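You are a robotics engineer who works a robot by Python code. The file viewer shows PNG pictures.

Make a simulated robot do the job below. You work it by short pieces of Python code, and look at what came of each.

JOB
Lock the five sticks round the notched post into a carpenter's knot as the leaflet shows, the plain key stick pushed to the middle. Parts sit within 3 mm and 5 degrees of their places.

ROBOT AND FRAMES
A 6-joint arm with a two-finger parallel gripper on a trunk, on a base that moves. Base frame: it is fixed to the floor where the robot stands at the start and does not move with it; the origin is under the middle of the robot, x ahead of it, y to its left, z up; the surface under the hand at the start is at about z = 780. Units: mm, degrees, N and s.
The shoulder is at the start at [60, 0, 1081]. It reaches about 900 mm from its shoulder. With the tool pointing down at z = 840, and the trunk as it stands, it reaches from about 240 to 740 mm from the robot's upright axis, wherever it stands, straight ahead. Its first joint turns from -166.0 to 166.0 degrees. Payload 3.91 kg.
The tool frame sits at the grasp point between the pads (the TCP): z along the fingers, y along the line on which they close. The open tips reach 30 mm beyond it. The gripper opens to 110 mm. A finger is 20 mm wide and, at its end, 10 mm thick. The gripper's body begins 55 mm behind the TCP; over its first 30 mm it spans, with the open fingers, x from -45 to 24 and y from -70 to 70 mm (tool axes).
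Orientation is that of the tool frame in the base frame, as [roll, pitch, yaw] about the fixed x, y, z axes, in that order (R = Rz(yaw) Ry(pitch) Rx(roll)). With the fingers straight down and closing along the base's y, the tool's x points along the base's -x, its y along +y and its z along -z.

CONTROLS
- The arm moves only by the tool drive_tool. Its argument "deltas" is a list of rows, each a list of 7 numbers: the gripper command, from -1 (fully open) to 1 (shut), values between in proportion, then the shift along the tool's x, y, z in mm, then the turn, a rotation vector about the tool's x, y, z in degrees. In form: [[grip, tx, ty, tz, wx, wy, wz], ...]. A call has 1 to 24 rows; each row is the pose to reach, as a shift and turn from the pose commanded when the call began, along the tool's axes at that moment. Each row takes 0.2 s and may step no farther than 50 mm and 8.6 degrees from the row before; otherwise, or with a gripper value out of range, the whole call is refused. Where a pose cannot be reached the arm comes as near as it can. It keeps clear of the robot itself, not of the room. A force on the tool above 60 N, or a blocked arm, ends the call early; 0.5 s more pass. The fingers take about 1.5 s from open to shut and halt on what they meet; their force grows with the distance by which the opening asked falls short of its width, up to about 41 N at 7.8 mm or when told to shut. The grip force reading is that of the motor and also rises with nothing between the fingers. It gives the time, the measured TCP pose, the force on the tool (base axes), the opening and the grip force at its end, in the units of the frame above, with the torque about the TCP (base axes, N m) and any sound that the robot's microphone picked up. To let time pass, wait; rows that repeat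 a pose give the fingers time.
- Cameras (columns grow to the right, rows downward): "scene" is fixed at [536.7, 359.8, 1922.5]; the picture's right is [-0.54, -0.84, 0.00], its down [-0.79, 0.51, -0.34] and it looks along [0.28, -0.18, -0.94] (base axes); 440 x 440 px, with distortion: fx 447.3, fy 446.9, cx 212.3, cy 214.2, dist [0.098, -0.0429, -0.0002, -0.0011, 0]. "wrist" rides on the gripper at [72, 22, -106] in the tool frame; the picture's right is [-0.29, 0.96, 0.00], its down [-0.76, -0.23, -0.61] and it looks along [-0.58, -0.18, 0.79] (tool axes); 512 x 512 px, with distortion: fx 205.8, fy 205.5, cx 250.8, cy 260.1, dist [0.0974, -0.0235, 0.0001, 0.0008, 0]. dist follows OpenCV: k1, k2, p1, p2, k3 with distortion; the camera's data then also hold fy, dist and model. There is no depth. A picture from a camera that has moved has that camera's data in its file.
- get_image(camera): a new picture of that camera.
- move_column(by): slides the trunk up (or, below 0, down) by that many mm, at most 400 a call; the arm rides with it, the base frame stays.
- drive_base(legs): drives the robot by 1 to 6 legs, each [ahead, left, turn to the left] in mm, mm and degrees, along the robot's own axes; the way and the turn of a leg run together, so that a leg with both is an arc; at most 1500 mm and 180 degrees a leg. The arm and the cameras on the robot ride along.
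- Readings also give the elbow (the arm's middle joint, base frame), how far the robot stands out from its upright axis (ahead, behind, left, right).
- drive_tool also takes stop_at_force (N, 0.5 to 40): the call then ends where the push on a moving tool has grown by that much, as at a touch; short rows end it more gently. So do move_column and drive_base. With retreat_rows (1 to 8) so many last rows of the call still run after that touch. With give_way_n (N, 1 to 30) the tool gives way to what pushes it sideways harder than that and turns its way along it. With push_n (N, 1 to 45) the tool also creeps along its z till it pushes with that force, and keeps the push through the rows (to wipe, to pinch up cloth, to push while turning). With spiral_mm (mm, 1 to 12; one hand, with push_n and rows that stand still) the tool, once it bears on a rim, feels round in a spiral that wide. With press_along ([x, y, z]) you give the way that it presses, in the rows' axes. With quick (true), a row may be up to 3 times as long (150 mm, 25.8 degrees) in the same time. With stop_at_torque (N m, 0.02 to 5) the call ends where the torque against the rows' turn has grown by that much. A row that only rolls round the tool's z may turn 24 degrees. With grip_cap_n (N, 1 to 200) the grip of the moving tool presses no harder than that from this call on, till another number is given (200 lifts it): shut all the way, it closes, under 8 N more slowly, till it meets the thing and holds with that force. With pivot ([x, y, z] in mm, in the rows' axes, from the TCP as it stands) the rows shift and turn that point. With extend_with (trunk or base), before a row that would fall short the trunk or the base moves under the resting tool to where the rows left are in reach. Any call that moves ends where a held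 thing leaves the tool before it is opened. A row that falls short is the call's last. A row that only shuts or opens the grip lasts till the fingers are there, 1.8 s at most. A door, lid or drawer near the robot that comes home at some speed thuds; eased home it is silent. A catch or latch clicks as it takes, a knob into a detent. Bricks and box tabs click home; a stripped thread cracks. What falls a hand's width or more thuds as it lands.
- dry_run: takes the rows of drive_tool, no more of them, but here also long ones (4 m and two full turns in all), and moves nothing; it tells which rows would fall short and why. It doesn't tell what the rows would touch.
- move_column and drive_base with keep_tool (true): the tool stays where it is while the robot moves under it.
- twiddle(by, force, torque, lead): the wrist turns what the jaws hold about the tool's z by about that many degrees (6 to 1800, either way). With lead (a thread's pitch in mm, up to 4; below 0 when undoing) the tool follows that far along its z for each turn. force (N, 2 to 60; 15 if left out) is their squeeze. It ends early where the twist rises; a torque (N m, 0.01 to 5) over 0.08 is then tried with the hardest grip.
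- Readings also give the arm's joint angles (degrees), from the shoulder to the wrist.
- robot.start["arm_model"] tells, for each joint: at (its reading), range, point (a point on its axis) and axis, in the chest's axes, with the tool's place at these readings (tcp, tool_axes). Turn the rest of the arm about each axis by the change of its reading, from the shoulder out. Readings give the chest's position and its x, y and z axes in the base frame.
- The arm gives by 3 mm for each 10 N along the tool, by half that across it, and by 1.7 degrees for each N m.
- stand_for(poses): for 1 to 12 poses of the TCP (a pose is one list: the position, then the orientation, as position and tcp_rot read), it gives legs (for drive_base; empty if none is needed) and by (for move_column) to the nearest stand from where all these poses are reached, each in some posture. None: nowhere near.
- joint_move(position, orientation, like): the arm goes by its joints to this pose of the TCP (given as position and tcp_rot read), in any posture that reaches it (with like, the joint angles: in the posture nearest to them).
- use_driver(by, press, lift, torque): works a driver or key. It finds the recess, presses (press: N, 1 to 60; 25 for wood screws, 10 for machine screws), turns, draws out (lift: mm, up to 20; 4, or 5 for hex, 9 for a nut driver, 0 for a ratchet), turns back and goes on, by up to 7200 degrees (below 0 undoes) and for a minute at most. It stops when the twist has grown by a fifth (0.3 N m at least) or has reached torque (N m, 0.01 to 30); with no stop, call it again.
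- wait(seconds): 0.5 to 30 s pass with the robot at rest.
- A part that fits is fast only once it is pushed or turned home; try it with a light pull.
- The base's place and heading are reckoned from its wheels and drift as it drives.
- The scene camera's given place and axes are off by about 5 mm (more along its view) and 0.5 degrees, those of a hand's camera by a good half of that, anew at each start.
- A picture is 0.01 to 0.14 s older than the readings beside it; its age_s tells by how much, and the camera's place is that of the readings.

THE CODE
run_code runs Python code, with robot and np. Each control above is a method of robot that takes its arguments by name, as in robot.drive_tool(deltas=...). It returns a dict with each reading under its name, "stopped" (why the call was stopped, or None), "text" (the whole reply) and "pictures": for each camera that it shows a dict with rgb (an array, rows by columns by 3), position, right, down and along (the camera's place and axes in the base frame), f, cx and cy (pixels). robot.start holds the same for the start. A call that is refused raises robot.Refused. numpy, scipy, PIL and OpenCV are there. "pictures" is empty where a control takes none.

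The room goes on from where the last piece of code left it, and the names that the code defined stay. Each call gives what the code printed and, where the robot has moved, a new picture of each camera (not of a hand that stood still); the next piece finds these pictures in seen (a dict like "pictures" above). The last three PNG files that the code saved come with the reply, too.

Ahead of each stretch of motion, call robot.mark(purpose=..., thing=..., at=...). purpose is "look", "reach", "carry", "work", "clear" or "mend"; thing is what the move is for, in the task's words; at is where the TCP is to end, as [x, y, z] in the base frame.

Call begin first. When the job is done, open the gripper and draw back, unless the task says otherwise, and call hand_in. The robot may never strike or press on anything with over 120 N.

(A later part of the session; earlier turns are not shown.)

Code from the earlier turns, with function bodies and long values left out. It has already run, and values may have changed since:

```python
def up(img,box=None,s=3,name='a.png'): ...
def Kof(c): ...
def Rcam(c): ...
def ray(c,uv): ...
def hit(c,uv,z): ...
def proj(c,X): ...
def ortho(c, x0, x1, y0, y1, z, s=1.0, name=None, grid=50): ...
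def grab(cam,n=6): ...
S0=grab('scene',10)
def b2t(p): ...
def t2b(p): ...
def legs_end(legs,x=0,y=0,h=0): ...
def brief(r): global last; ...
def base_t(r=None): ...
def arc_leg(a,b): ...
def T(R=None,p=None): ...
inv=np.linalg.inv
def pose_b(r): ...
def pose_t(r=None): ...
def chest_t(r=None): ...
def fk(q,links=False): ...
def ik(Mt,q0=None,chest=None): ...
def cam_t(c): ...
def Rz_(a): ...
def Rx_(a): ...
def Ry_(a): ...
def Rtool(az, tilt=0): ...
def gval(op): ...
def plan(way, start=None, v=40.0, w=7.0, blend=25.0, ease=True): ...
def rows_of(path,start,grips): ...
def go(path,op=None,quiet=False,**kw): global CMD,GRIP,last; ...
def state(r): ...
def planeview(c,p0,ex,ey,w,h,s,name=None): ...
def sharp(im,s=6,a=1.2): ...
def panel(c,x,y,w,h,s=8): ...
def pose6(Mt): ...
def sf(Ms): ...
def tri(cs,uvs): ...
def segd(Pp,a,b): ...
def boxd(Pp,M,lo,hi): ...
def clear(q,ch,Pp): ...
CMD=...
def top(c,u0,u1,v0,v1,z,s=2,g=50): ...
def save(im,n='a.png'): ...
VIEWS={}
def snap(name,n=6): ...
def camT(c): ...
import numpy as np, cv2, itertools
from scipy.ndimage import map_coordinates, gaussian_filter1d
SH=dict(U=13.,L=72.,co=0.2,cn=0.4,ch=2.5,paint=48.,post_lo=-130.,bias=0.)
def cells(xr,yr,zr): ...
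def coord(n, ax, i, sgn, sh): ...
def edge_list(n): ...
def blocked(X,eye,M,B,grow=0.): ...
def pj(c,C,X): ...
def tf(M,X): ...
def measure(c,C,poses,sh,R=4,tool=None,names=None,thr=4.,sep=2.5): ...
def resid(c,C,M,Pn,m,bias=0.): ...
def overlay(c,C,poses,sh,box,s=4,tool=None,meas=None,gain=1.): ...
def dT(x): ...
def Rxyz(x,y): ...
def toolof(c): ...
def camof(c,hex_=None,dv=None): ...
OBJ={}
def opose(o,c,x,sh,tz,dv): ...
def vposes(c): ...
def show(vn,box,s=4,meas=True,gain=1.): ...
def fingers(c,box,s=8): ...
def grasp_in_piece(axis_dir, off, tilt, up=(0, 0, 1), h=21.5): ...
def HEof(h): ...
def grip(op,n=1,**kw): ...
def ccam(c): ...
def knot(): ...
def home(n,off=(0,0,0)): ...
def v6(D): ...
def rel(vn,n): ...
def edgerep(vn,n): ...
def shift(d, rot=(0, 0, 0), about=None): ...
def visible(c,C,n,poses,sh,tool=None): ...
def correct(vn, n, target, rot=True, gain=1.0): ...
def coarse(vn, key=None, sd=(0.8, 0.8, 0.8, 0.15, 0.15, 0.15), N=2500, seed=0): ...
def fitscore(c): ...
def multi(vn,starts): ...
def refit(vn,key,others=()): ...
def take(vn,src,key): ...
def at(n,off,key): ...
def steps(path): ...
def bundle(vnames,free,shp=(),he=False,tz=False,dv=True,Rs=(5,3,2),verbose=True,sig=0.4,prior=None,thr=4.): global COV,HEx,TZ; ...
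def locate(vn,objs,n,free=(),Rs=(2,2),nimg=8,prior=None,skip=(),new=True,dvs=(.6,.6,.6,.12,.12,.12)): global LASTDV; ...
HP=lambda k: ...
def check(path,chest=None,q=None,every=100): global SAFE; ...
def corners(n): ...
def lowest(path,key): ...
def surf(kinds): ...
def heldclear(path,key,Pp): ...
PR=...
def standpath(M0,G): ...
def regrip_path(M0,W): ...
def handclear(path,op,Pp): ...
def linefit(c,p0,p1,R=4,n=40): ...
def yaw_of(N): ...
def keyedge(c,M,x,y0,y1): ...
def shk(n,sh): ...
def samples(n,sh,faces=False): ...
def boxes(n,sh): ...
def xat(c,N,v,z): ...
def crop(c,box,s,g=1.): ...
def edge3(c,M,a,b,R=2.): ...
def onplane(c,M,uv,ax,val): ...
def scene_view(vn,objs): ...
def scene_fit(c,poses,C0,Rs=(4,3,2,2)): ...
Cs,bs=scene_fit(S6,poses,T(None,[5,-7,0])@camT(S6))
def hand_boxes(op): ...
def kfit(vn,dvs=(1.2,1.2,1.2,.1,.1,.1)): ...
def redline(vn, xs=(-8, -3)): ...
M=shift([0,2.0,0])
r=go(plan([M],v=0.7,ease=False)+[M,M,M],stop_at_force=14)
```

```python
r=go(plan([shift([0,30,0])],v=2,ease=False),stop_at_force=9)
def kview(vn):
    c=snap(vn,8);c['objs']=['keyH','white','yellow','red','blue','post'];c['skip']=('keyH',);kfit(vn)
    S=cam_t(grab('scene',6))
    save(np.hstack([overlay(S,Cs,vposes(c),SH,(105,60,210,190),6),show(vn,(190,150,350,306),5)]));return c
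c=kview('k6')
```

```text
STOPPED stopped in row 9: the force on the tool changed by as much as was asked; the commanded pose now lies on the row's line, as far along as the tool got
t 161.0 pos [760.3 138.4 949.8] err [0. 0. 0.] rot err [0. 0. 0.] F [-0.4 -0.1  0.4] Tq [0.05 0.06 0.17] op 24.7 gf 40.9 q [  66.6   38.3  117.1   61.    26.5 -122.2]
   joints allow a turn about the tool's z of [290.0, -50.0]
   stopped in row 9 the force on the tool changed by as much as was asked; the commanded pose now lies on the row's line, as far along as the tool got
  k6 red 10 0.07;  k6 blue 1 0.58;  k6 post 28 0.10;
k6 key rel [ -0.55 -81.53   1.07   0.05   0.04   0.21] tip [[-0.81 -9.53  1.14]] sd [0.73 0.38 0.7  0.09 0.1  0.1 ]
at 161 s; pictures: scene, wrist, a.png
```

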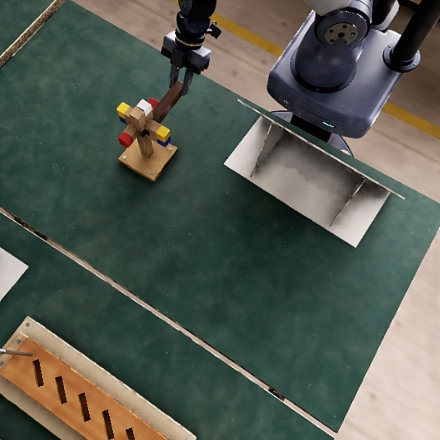

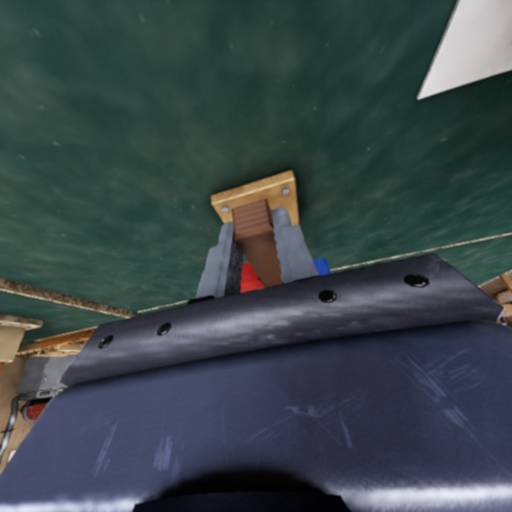

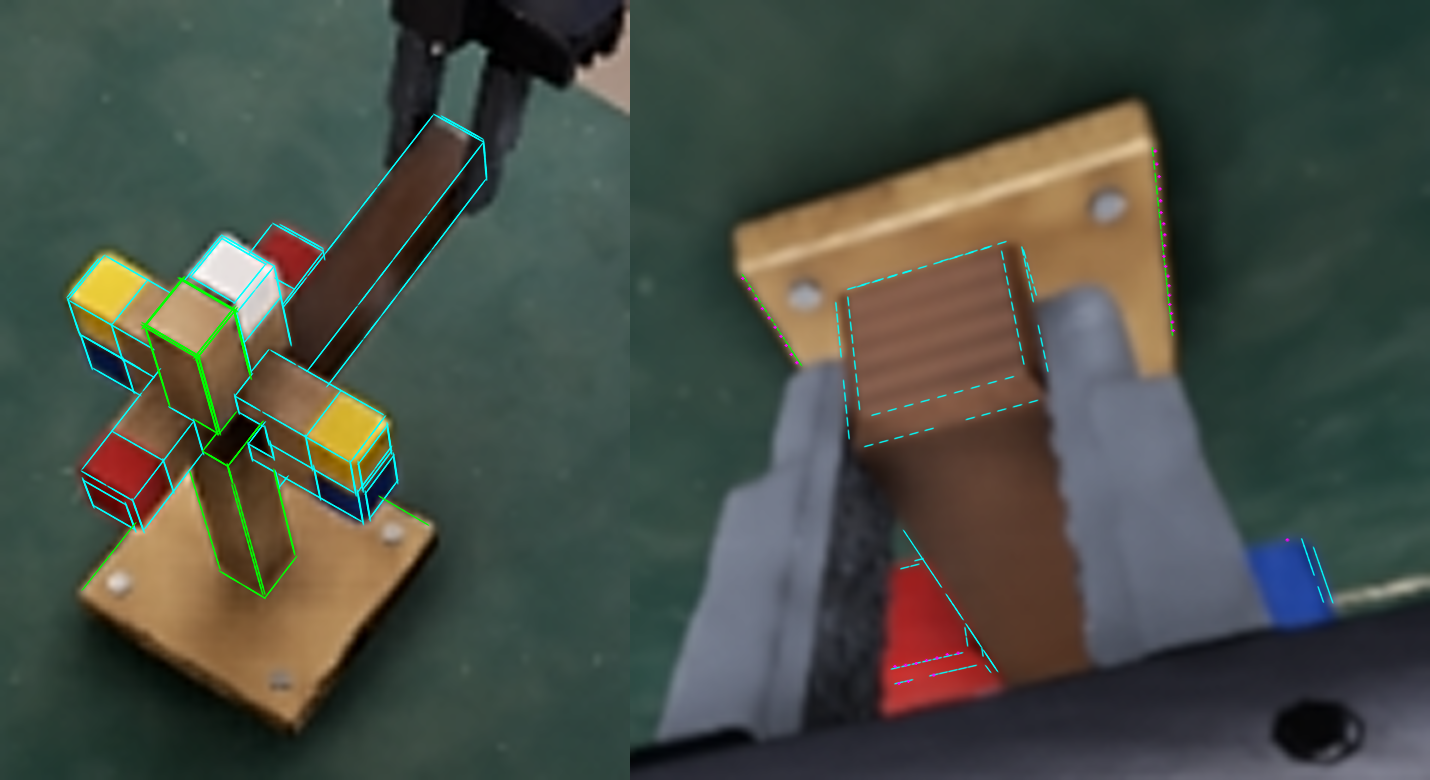

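```python
r=go(plan([shift([-0.5,2,0]),shift([-0.5,46,0])],v=2,blend=0,ease=False),stop_at_force=14)
c=kview('k7')
```

```text
t 166.1 pos [760.1 183.1 950.5] err [-0.2 -1.3  0.8] rot err [ 0.1 -0.  -0.1] F [-0.2 -1.3  1.2] Tq [0.13 0.02 0.02] op 24.7 gf 40.6 q [  59.6   39.6  113.4   60.    24.9 -113.9]
   joints allow a turn about the tool's z of [280.0, -60.0]
  k7 white 2 0.06;  k7 yellow 3 0.48;  k7 red 8 0.42;  k7 blue 7 0.31;  k7 post 55 0.16;
k7 key rel [ -1.28 -38.94   1.53   0.05  -0.05  -0.04] tip [[-1.22 33.06  1.59]] sd [0.49 0.27 0.54 0.07 0.09 0.09]
at 166 s; pictures: scene, wrist, a.png
```

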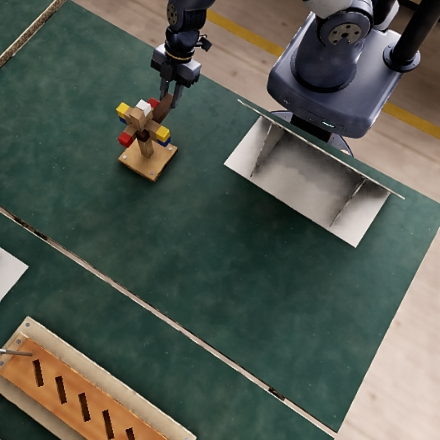

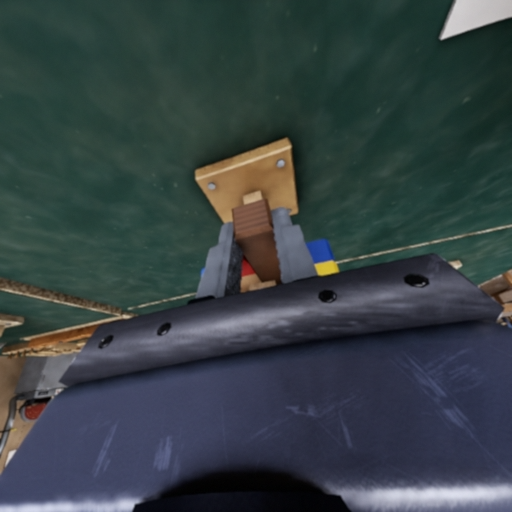

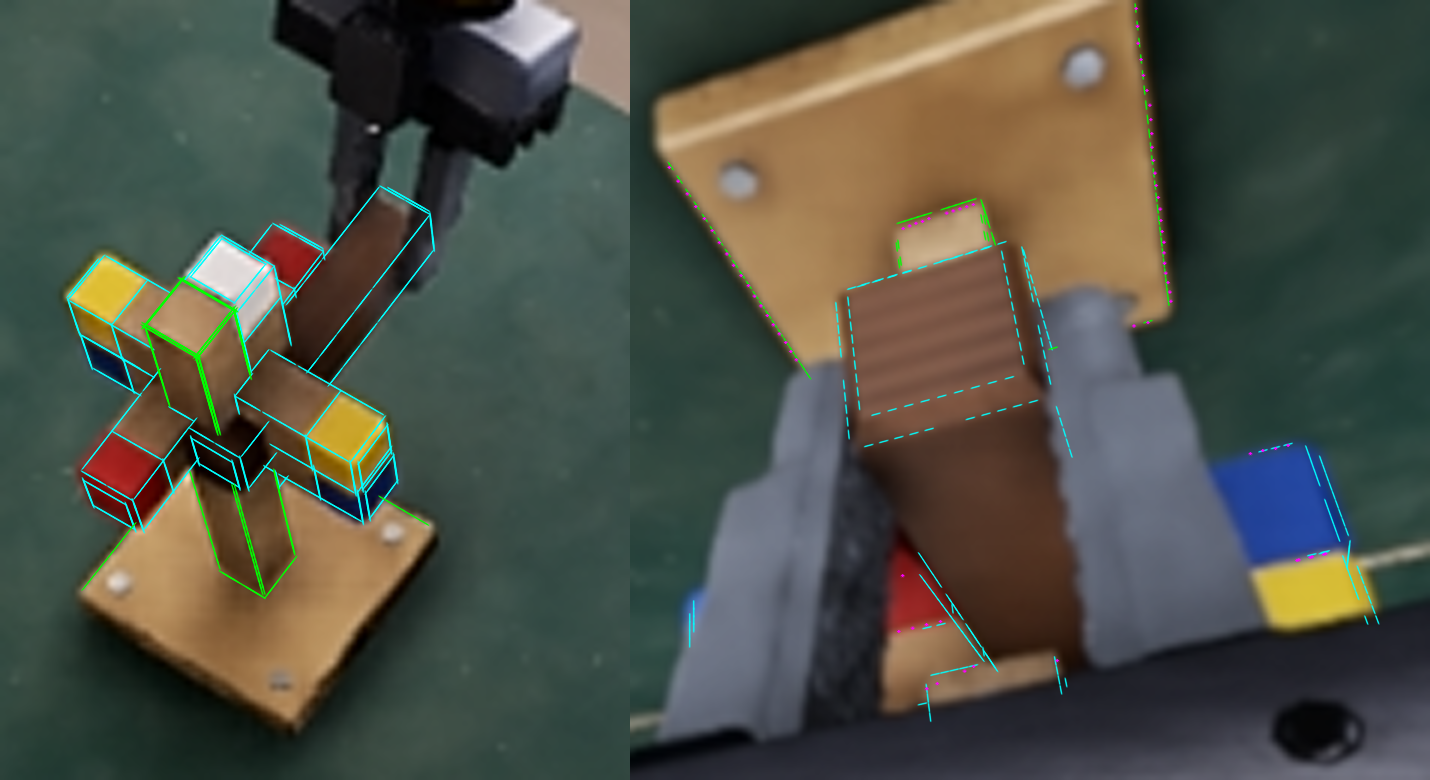

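```python
K0=CMD.copy()
robot.mark(purpose='reach',thing='end of the plain key stick',at=list(t2b(shift([-1.5,-37,0])[:3,3])))
r=go([CMD.copy()],op=36,quiet=True)
r=go(plan([shift([-1.5,-38,0])],v=18),quiet=True)
r=go([CMD.copy()],op=0)
if r['opening']<3:
    robot.mark(purpose='work',thing='plain key stick',at=list(t2b(shift([0,47,0])[:3,3])))
    r=go(plan([shift([0,41,0])],v=3,ease=False),stop_at_force=14)
    OBJ['key']=dict(kind='key',mode='free',M=home('key',[0,-6,-0.4]))
    PR['key']=(home('key',[0,-3,-0.4]),[.3,20,.2,.6,.6,.6])
    PR['white']=(home('white',[0.1,-0.1,-0.8]),[.5,.3,.4,.8,1.,1.])
    ALL=['key','white','yellow','red','blue']
    c=locate('k8',ALL+['post'],['red'],[],dvs=(1.5,1.5,1.5,.2,.2,.2),skip=('key',));c['skip']=()
    bundle(['k8'],ALL,prior=PR,Rs=(4,3,2))
    for k in ALL: print(k,v6(rel('k8',k)))
    S=cam_t(grab('scene',6))
    save(np.hstack([overlay(S,Cs,vposes(c),SH,(105,60,210,190),6),show('k8',(180,130,350,286),5)]))
```

```text
t 169.8 pos [758.  145.9 949. ] err [-0.4 -0.5 -0.8] rot err [ 0.1 -0.  -0. ] F [-0.3 -0.2  0.4] Tq [ 0.04 -0.01 -0.02] op 0.1 gf 31.8 q [  65.3   38.6  116.8   61.9   26.  -121.7]
   mean force [-0.01, 0.16, 0.19]
   joints allow a turn about the tool's z of [290.0, -50.0]
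t 173.0 pos [758.9 187.  949.6] err [ 0.1 -0.4 -0.1] rot err [-0.  0. -0.] F [ 0.2 -0.5  0.1] Tq [-0.04 -0.01 -0.04] op 0.1 gf 31.2 q [  58.9   39.9  113.3   60.6   24.6 -114. ]
   joints allow a turn about the tool's z of [280.0, -60.0]
  k8 white 10 0.27;  k8 yellow 25 0.73;  k8 red 3 0.75;  k8 blue 49 0.35;  k8 post 68 0.15;
red rel [ 0.06  0.   -0.74 -0.01 -0.05  0.94]
dv [ 2.43 -1.3  -0.96 -0.27  0.31  0.15] sd [0.43 0.23 0.38 0.07 0.1  0.12]
  k8 white 19 0.18;  k8 yellow 11 0.08;  k8 red 4 0.18;  k8 blue 39 0.07;  k8 post 68 0.17;
key [761.7  281.34 929.21] [-0.07  0.16 -0.6 ] sd [ 0.3  18.57  0.2   0.6   0.6   0.6 ]
white [774.69 271.18 928.94] [ 0.49  0.38 -0.79] sd [0.5  0.29 0.36 0.52 0.91 0.93]
yellow [774.68 284.29 941.69] [ 0.03  0.61 -0.82] sd [0.2  0.3  0.28 0.99 0.4  0.56]
red [787.57 283.98 928.69] [ 0.24  0.13 -0.95] sd [0.24 0.25 0.29 0.46 0.69 0.39]
blue [774.54 284.02 916.11] [ 0.62  0.32 -0.67] sd [0.18 0.41 0.25 0.84 0.32 0.5 ]
key [ 0.   -3.01 -0.4  -0.   -0.    0.  ]
white [ 0.1  -0.03 -0.65  0.56  0.22 -0.19]
yellow [-0.08  0.06 -0.88  0.1   0.46 -0.21]
red [-0.15 -0.1  -0.85  0.31 -0.03 -0.35]
blue [-0.15 -0.18 -0.47  0.69  0.16 -0.06]
at 173 s; pictures: scene, wrist, a.png
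```

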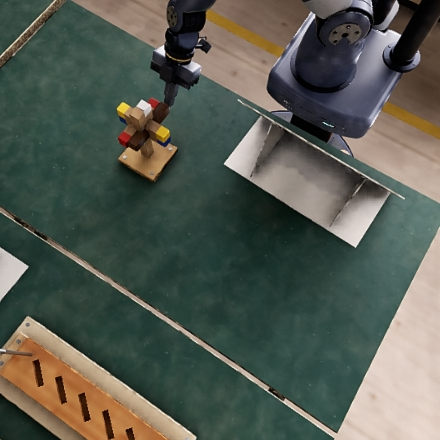

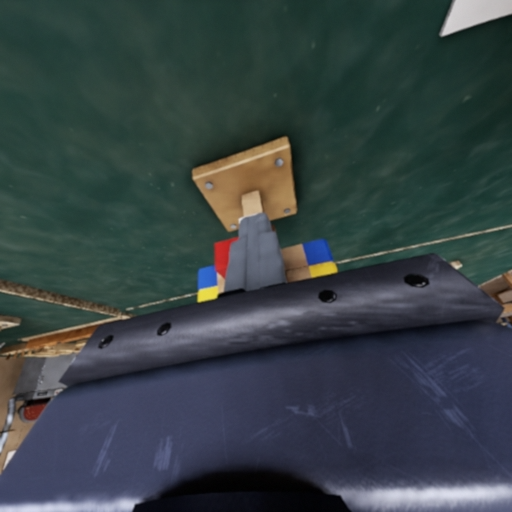

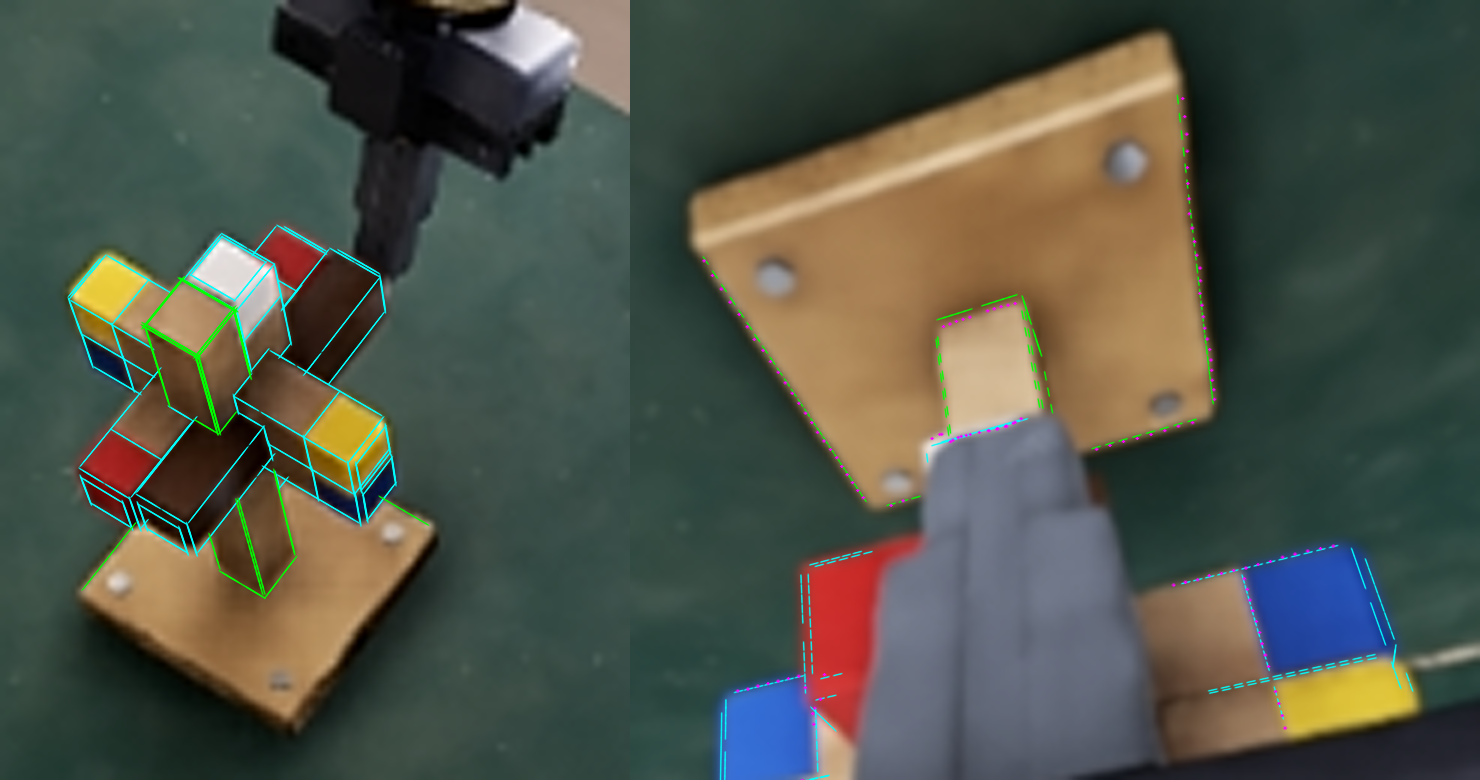

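```python
def fingertip(c): return tf(inv(knot())@toolof(c)@dT(c['dv']),np.array([[-10.,0,30]]))[0]
print('fingertip',fingertip(VIEWS['k8']))
def scene_top(S,z,s=6):
    d=dict(S);d['position']=Cs[:3,3];d['right'],d['down'],d['along']=Cs[:3,:3].T;K=knot()
    im=planeview(d,tf(K,np.array([[-50.,95,z]]))[0],K[:3,0],-K[:3,1],100,190,s);im=np.ascontiguousarray(np.clip(255*(im/255.)**.6,0,255).astype(np.uint8))
    for y in(-80,-75,-70,60,65,70):
        for x in(-35,35): cv2.line(im,(int((x+45)*s),int((95-y)*s)),(int((x+55)*s),int((95-y)*s)),(255,255,0),1)
        cv2.putText(im,str(y),(5,int((95-y)*s)+4),0,.45,(255,255,0))
    return im
S=cam_t(grab('scene',12));save(scene_top(S,12.3))
```

```text
fingertip [-15.34 -77.4   -1.1 ]
at 173 s; pictures: a.png
```

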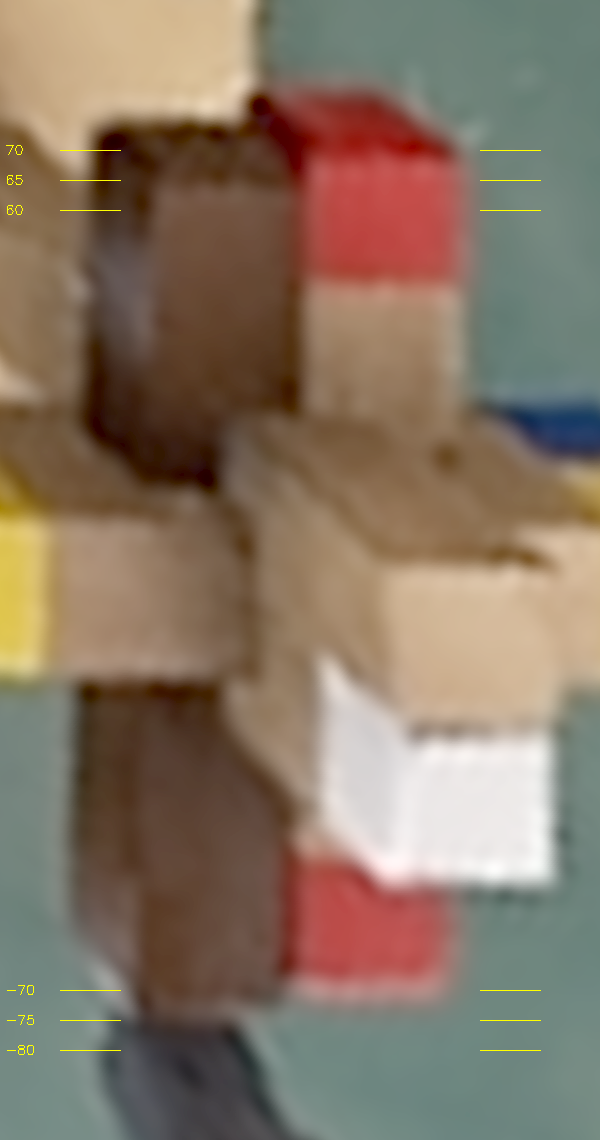

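```python
r=go(plan([shift([0,5.2,0])],v=1.4,ease=False),stop_at_force=14)
Mb_=T(Rtool(90,25),[760,205,1040])
robot.mark(purpose='clear',thing='plain key stick',at=list(t2b(Mb_[:3,3])))
r=go(plan([shift([0,-14,0])],v=10,ease=False),quiet=True)
p=plan([shift([0,-5,40]),Mb_],v=25,blend=12);print(handclear(p,0,surf(['post']+ALL)),handclear(p,110,surf(['post']+ALL)))
r=go(p,op=110)
OBJ['key']['M']=home('key',[0,0,-0.4]);PR['key']=(home('key',[0,0,-0.4]),[.4,20,.3,.8,.8,.8])
c=locate('k9',ALL+['post'],ALL,ALL,dvs=(1.5,1.5,1.5,.2,.2,.2),prior=PR,Rs=(4,3,2),nimg=12)
S=cam_t(grab('scene',10))
save(np.hstack([crop(c,(170,110,340,300),5,.8),show('k9',(170,110,340,300),5)]));save(scene_top(S,12.3),'b.png')
```

```text
t 174.2 pos [759.9 191.1 949.1] err [ 1.  -1.5 -0.6] rot err [-0.  0. -0.] F [-0.1 -0.3 -1.3] Tq [ 0.02 -0.02 -0.02] op 0.1 gf 31.7 q [  58.3   40.1  112.6   60.    24.6 -112.6]
   joints allow a turn about the tool's z of [280.0, -60.0]
[13, 20, 35, 46, 37, 36] [21, 27, 39, 50, 47, 47]
t 176.6 pos [ 760.   203.1 1039.1] err [ 0.  -1.9 -0.9] rot err [-0.3  -0.18 -0.28] F [0.6 0.1 0. ] Tq [ 0.    0.   -0.03] op 109.9 gf 0.0 q [ 56.4  26.4 109.5  36.8  35.2 -85. ]
   joints allow a turn about the tool's z of [250.0, -80.0]
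  k9 key 63 0.16;  k9 white 48 0.08;  k9 yellow 125 0.09;  k9 red 88 0.17;  k9 blue 51 0.11;  k9 post 70 0.17;
key [761.99 284.71 929.28] [ 0.39  0.69 -0.6 ] sd [0.25 0.39 0.29 0.32 0.67 0.27]
white [774.82 271.11 928.83] [ 0.02  0.22 -0.63] sd [0.3  0.26 0.33 0.38 0.32 0.8 ]
yellow [774.48 284.4  941.76] [ 1.18  0.62 -1.08] sd [0.16 0.23 0.19 0.35 0.33 0.39]
red [787.67 283.97 928.71] [ 0.61  0.75 -0.69] sd [0.2  0.21 0.26 0.33 0.48 0.24]
blue [774.55 283.94 916.21] [ 1.45  0.14 -0.77] sd [0.16 0.26 0.26 0.72 0.44 0.37]
key rel [ 0.26  0.37 -0.32  0.45  0.53  0.  ]
white rel [ 0.24 -0.1  -0.76  0.08  0.06 -0.02]
yellow rel [-0.28  0.18 -0.82  1.25  0.46 -0.49]
red rel [-0.05 -0.1  -0.83  0.68  0.59 -0.09]
blue rel [-0.14 -0.26 -0.36  1.52 -0.02 -0.17]
dv [ 1.5  -1.77 -1.18 -0.22  0.31  0.01] sd [0.36 0.33 0.26 0.09 0.1  0.13]
at 177 s; pictures: scene, wrist, a.png, b.png
```

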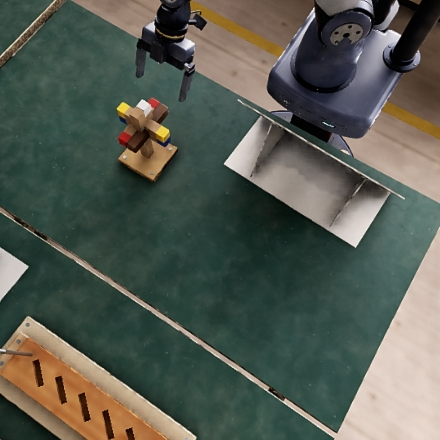

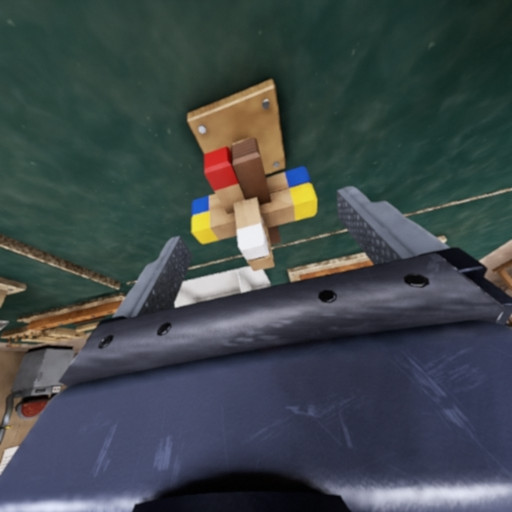

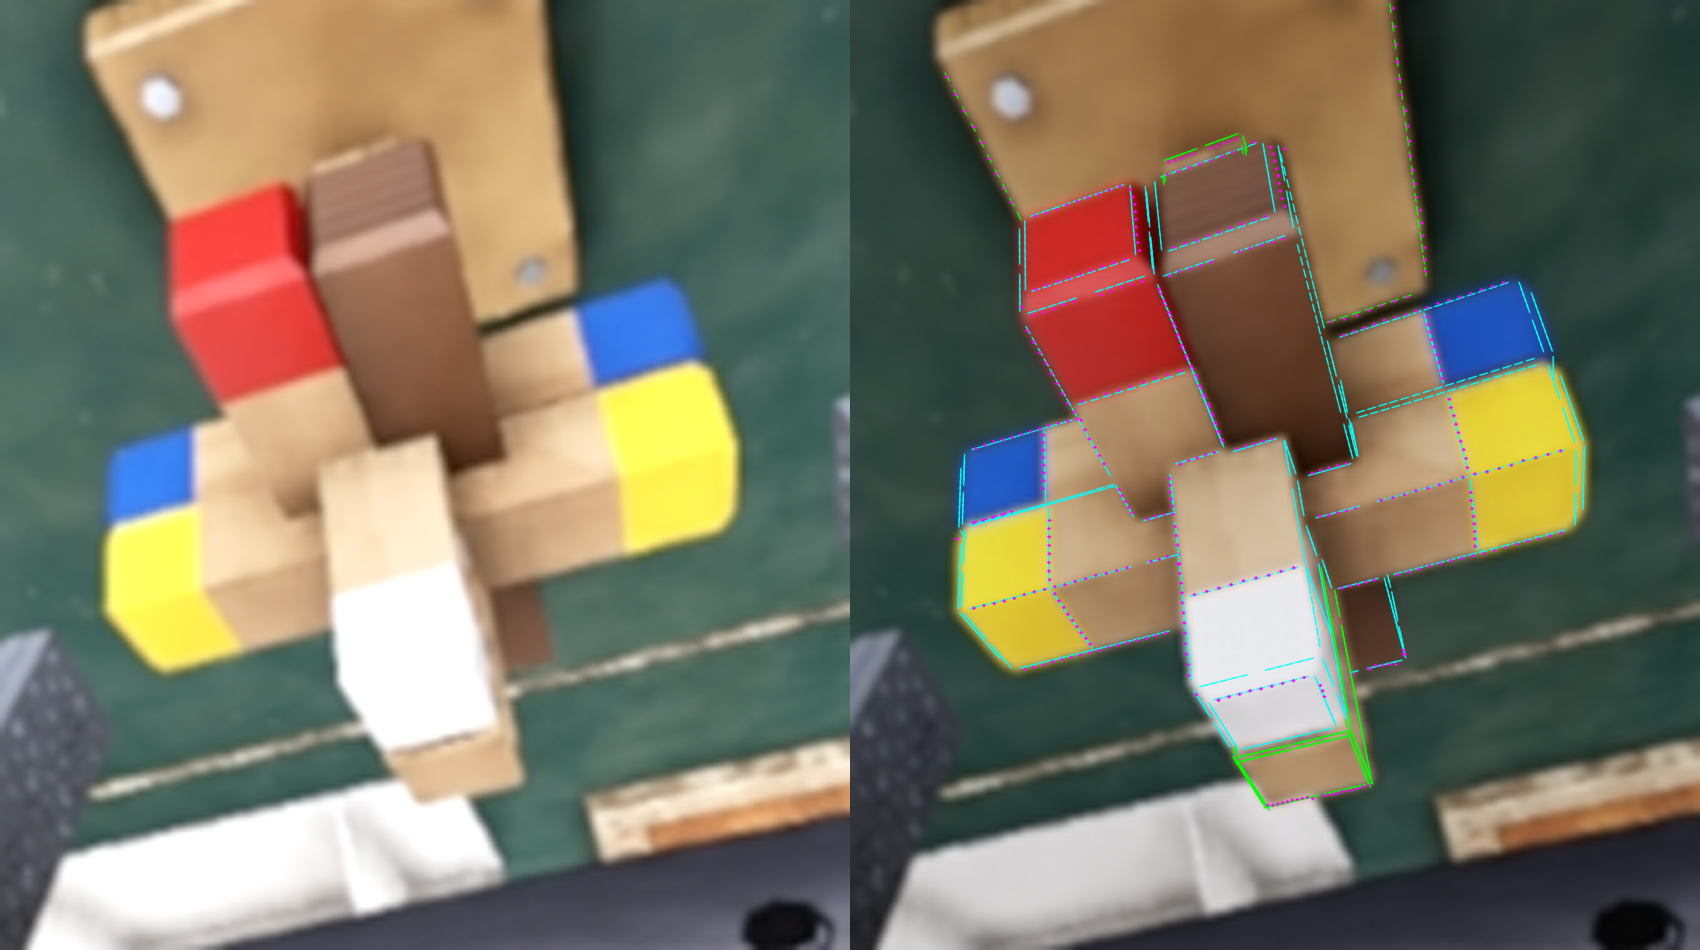

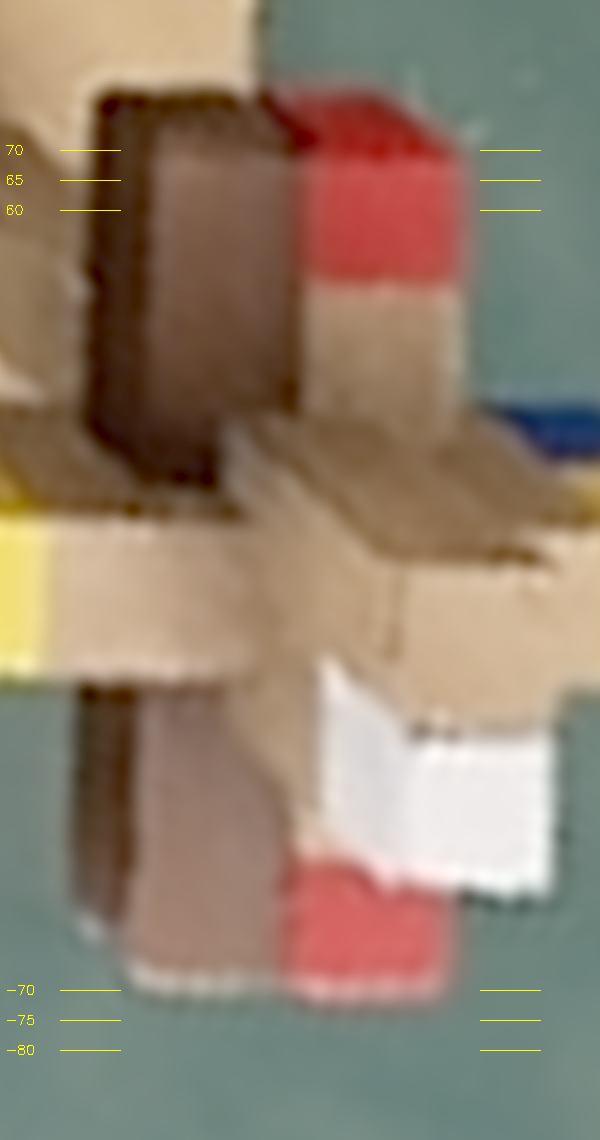

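```python
Me=T(Rtool(90,25),[765,190,1150])
robot.mark(purpose='clear',thing="carpenter's knot",at=list(t2b(Me[:3,3])))
p=plan([Me]);check(p)
r=go(p)
S=cam_t(grab('scene',6))
save(np.hstack([crop(S0,(100,80,420,260),2.3),crop(S,(100,80,420,260),2.3)]))
```

```text
rows 5 qmin [ 57.  13. 103.  27.  38. -84.] qmax [ 59.  25. 109.  35.  54. -73.] end [ 59.  13. 103.  27.  54. -73.] leaflet (102, 'hand', 0) knot (45, 'hand', 0) err 0.0 OK
t 178.2 pos [ 763.1  189.8 1151.8] err [-1.9 -0.2  1.8] rot err [-0.3  -0.27 -0.53] F [ 0.6 -0.9 -0.2] Tq [ 0.02 -0.01  0.01] op 109.9 gf 0.1 q [ 58.7  13.2 102.7  26.3  53.4 -72.4]
   joints allow a turn about the tool's z of [240.0, -100.0]
at 178 s; pictures: scene, wrist, a.png
```

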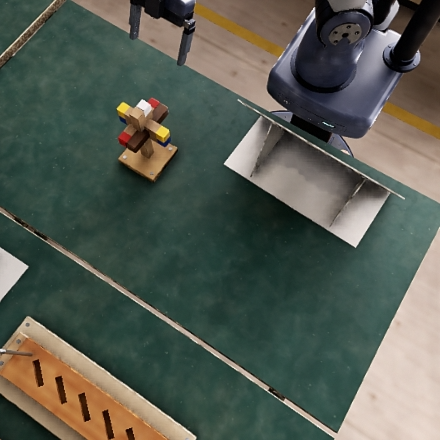

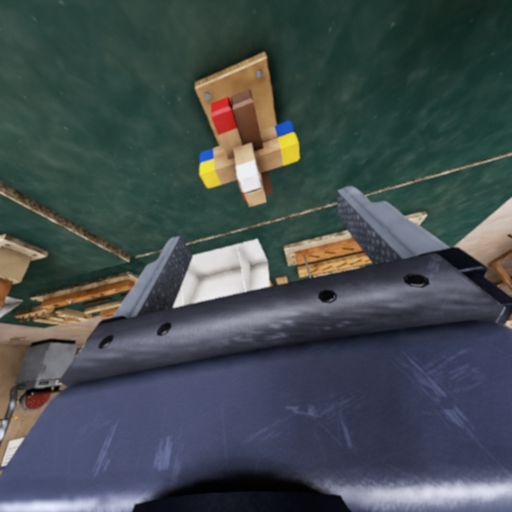

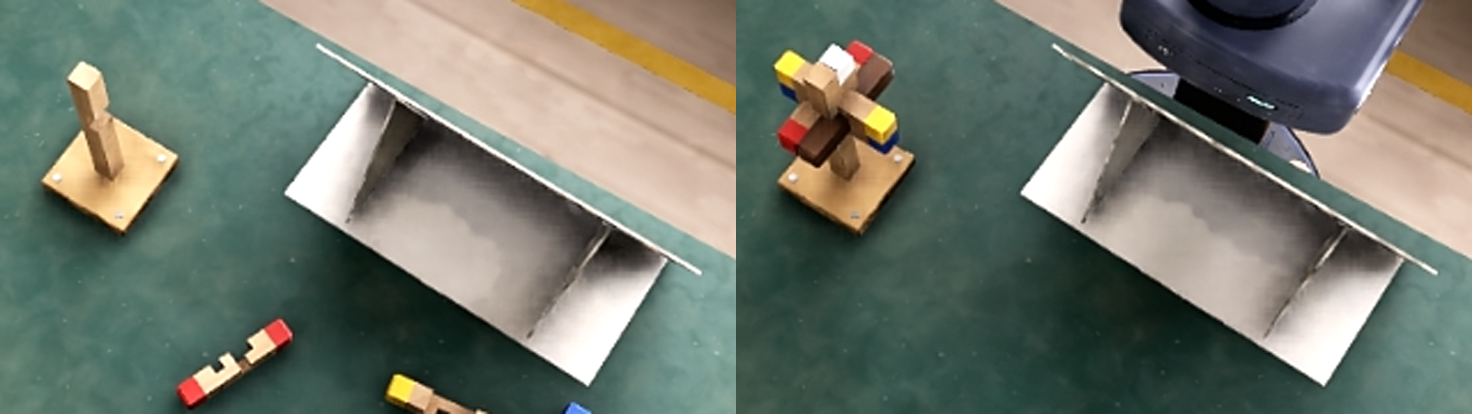

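Request:
hand_in()

```text
Handed in.
```

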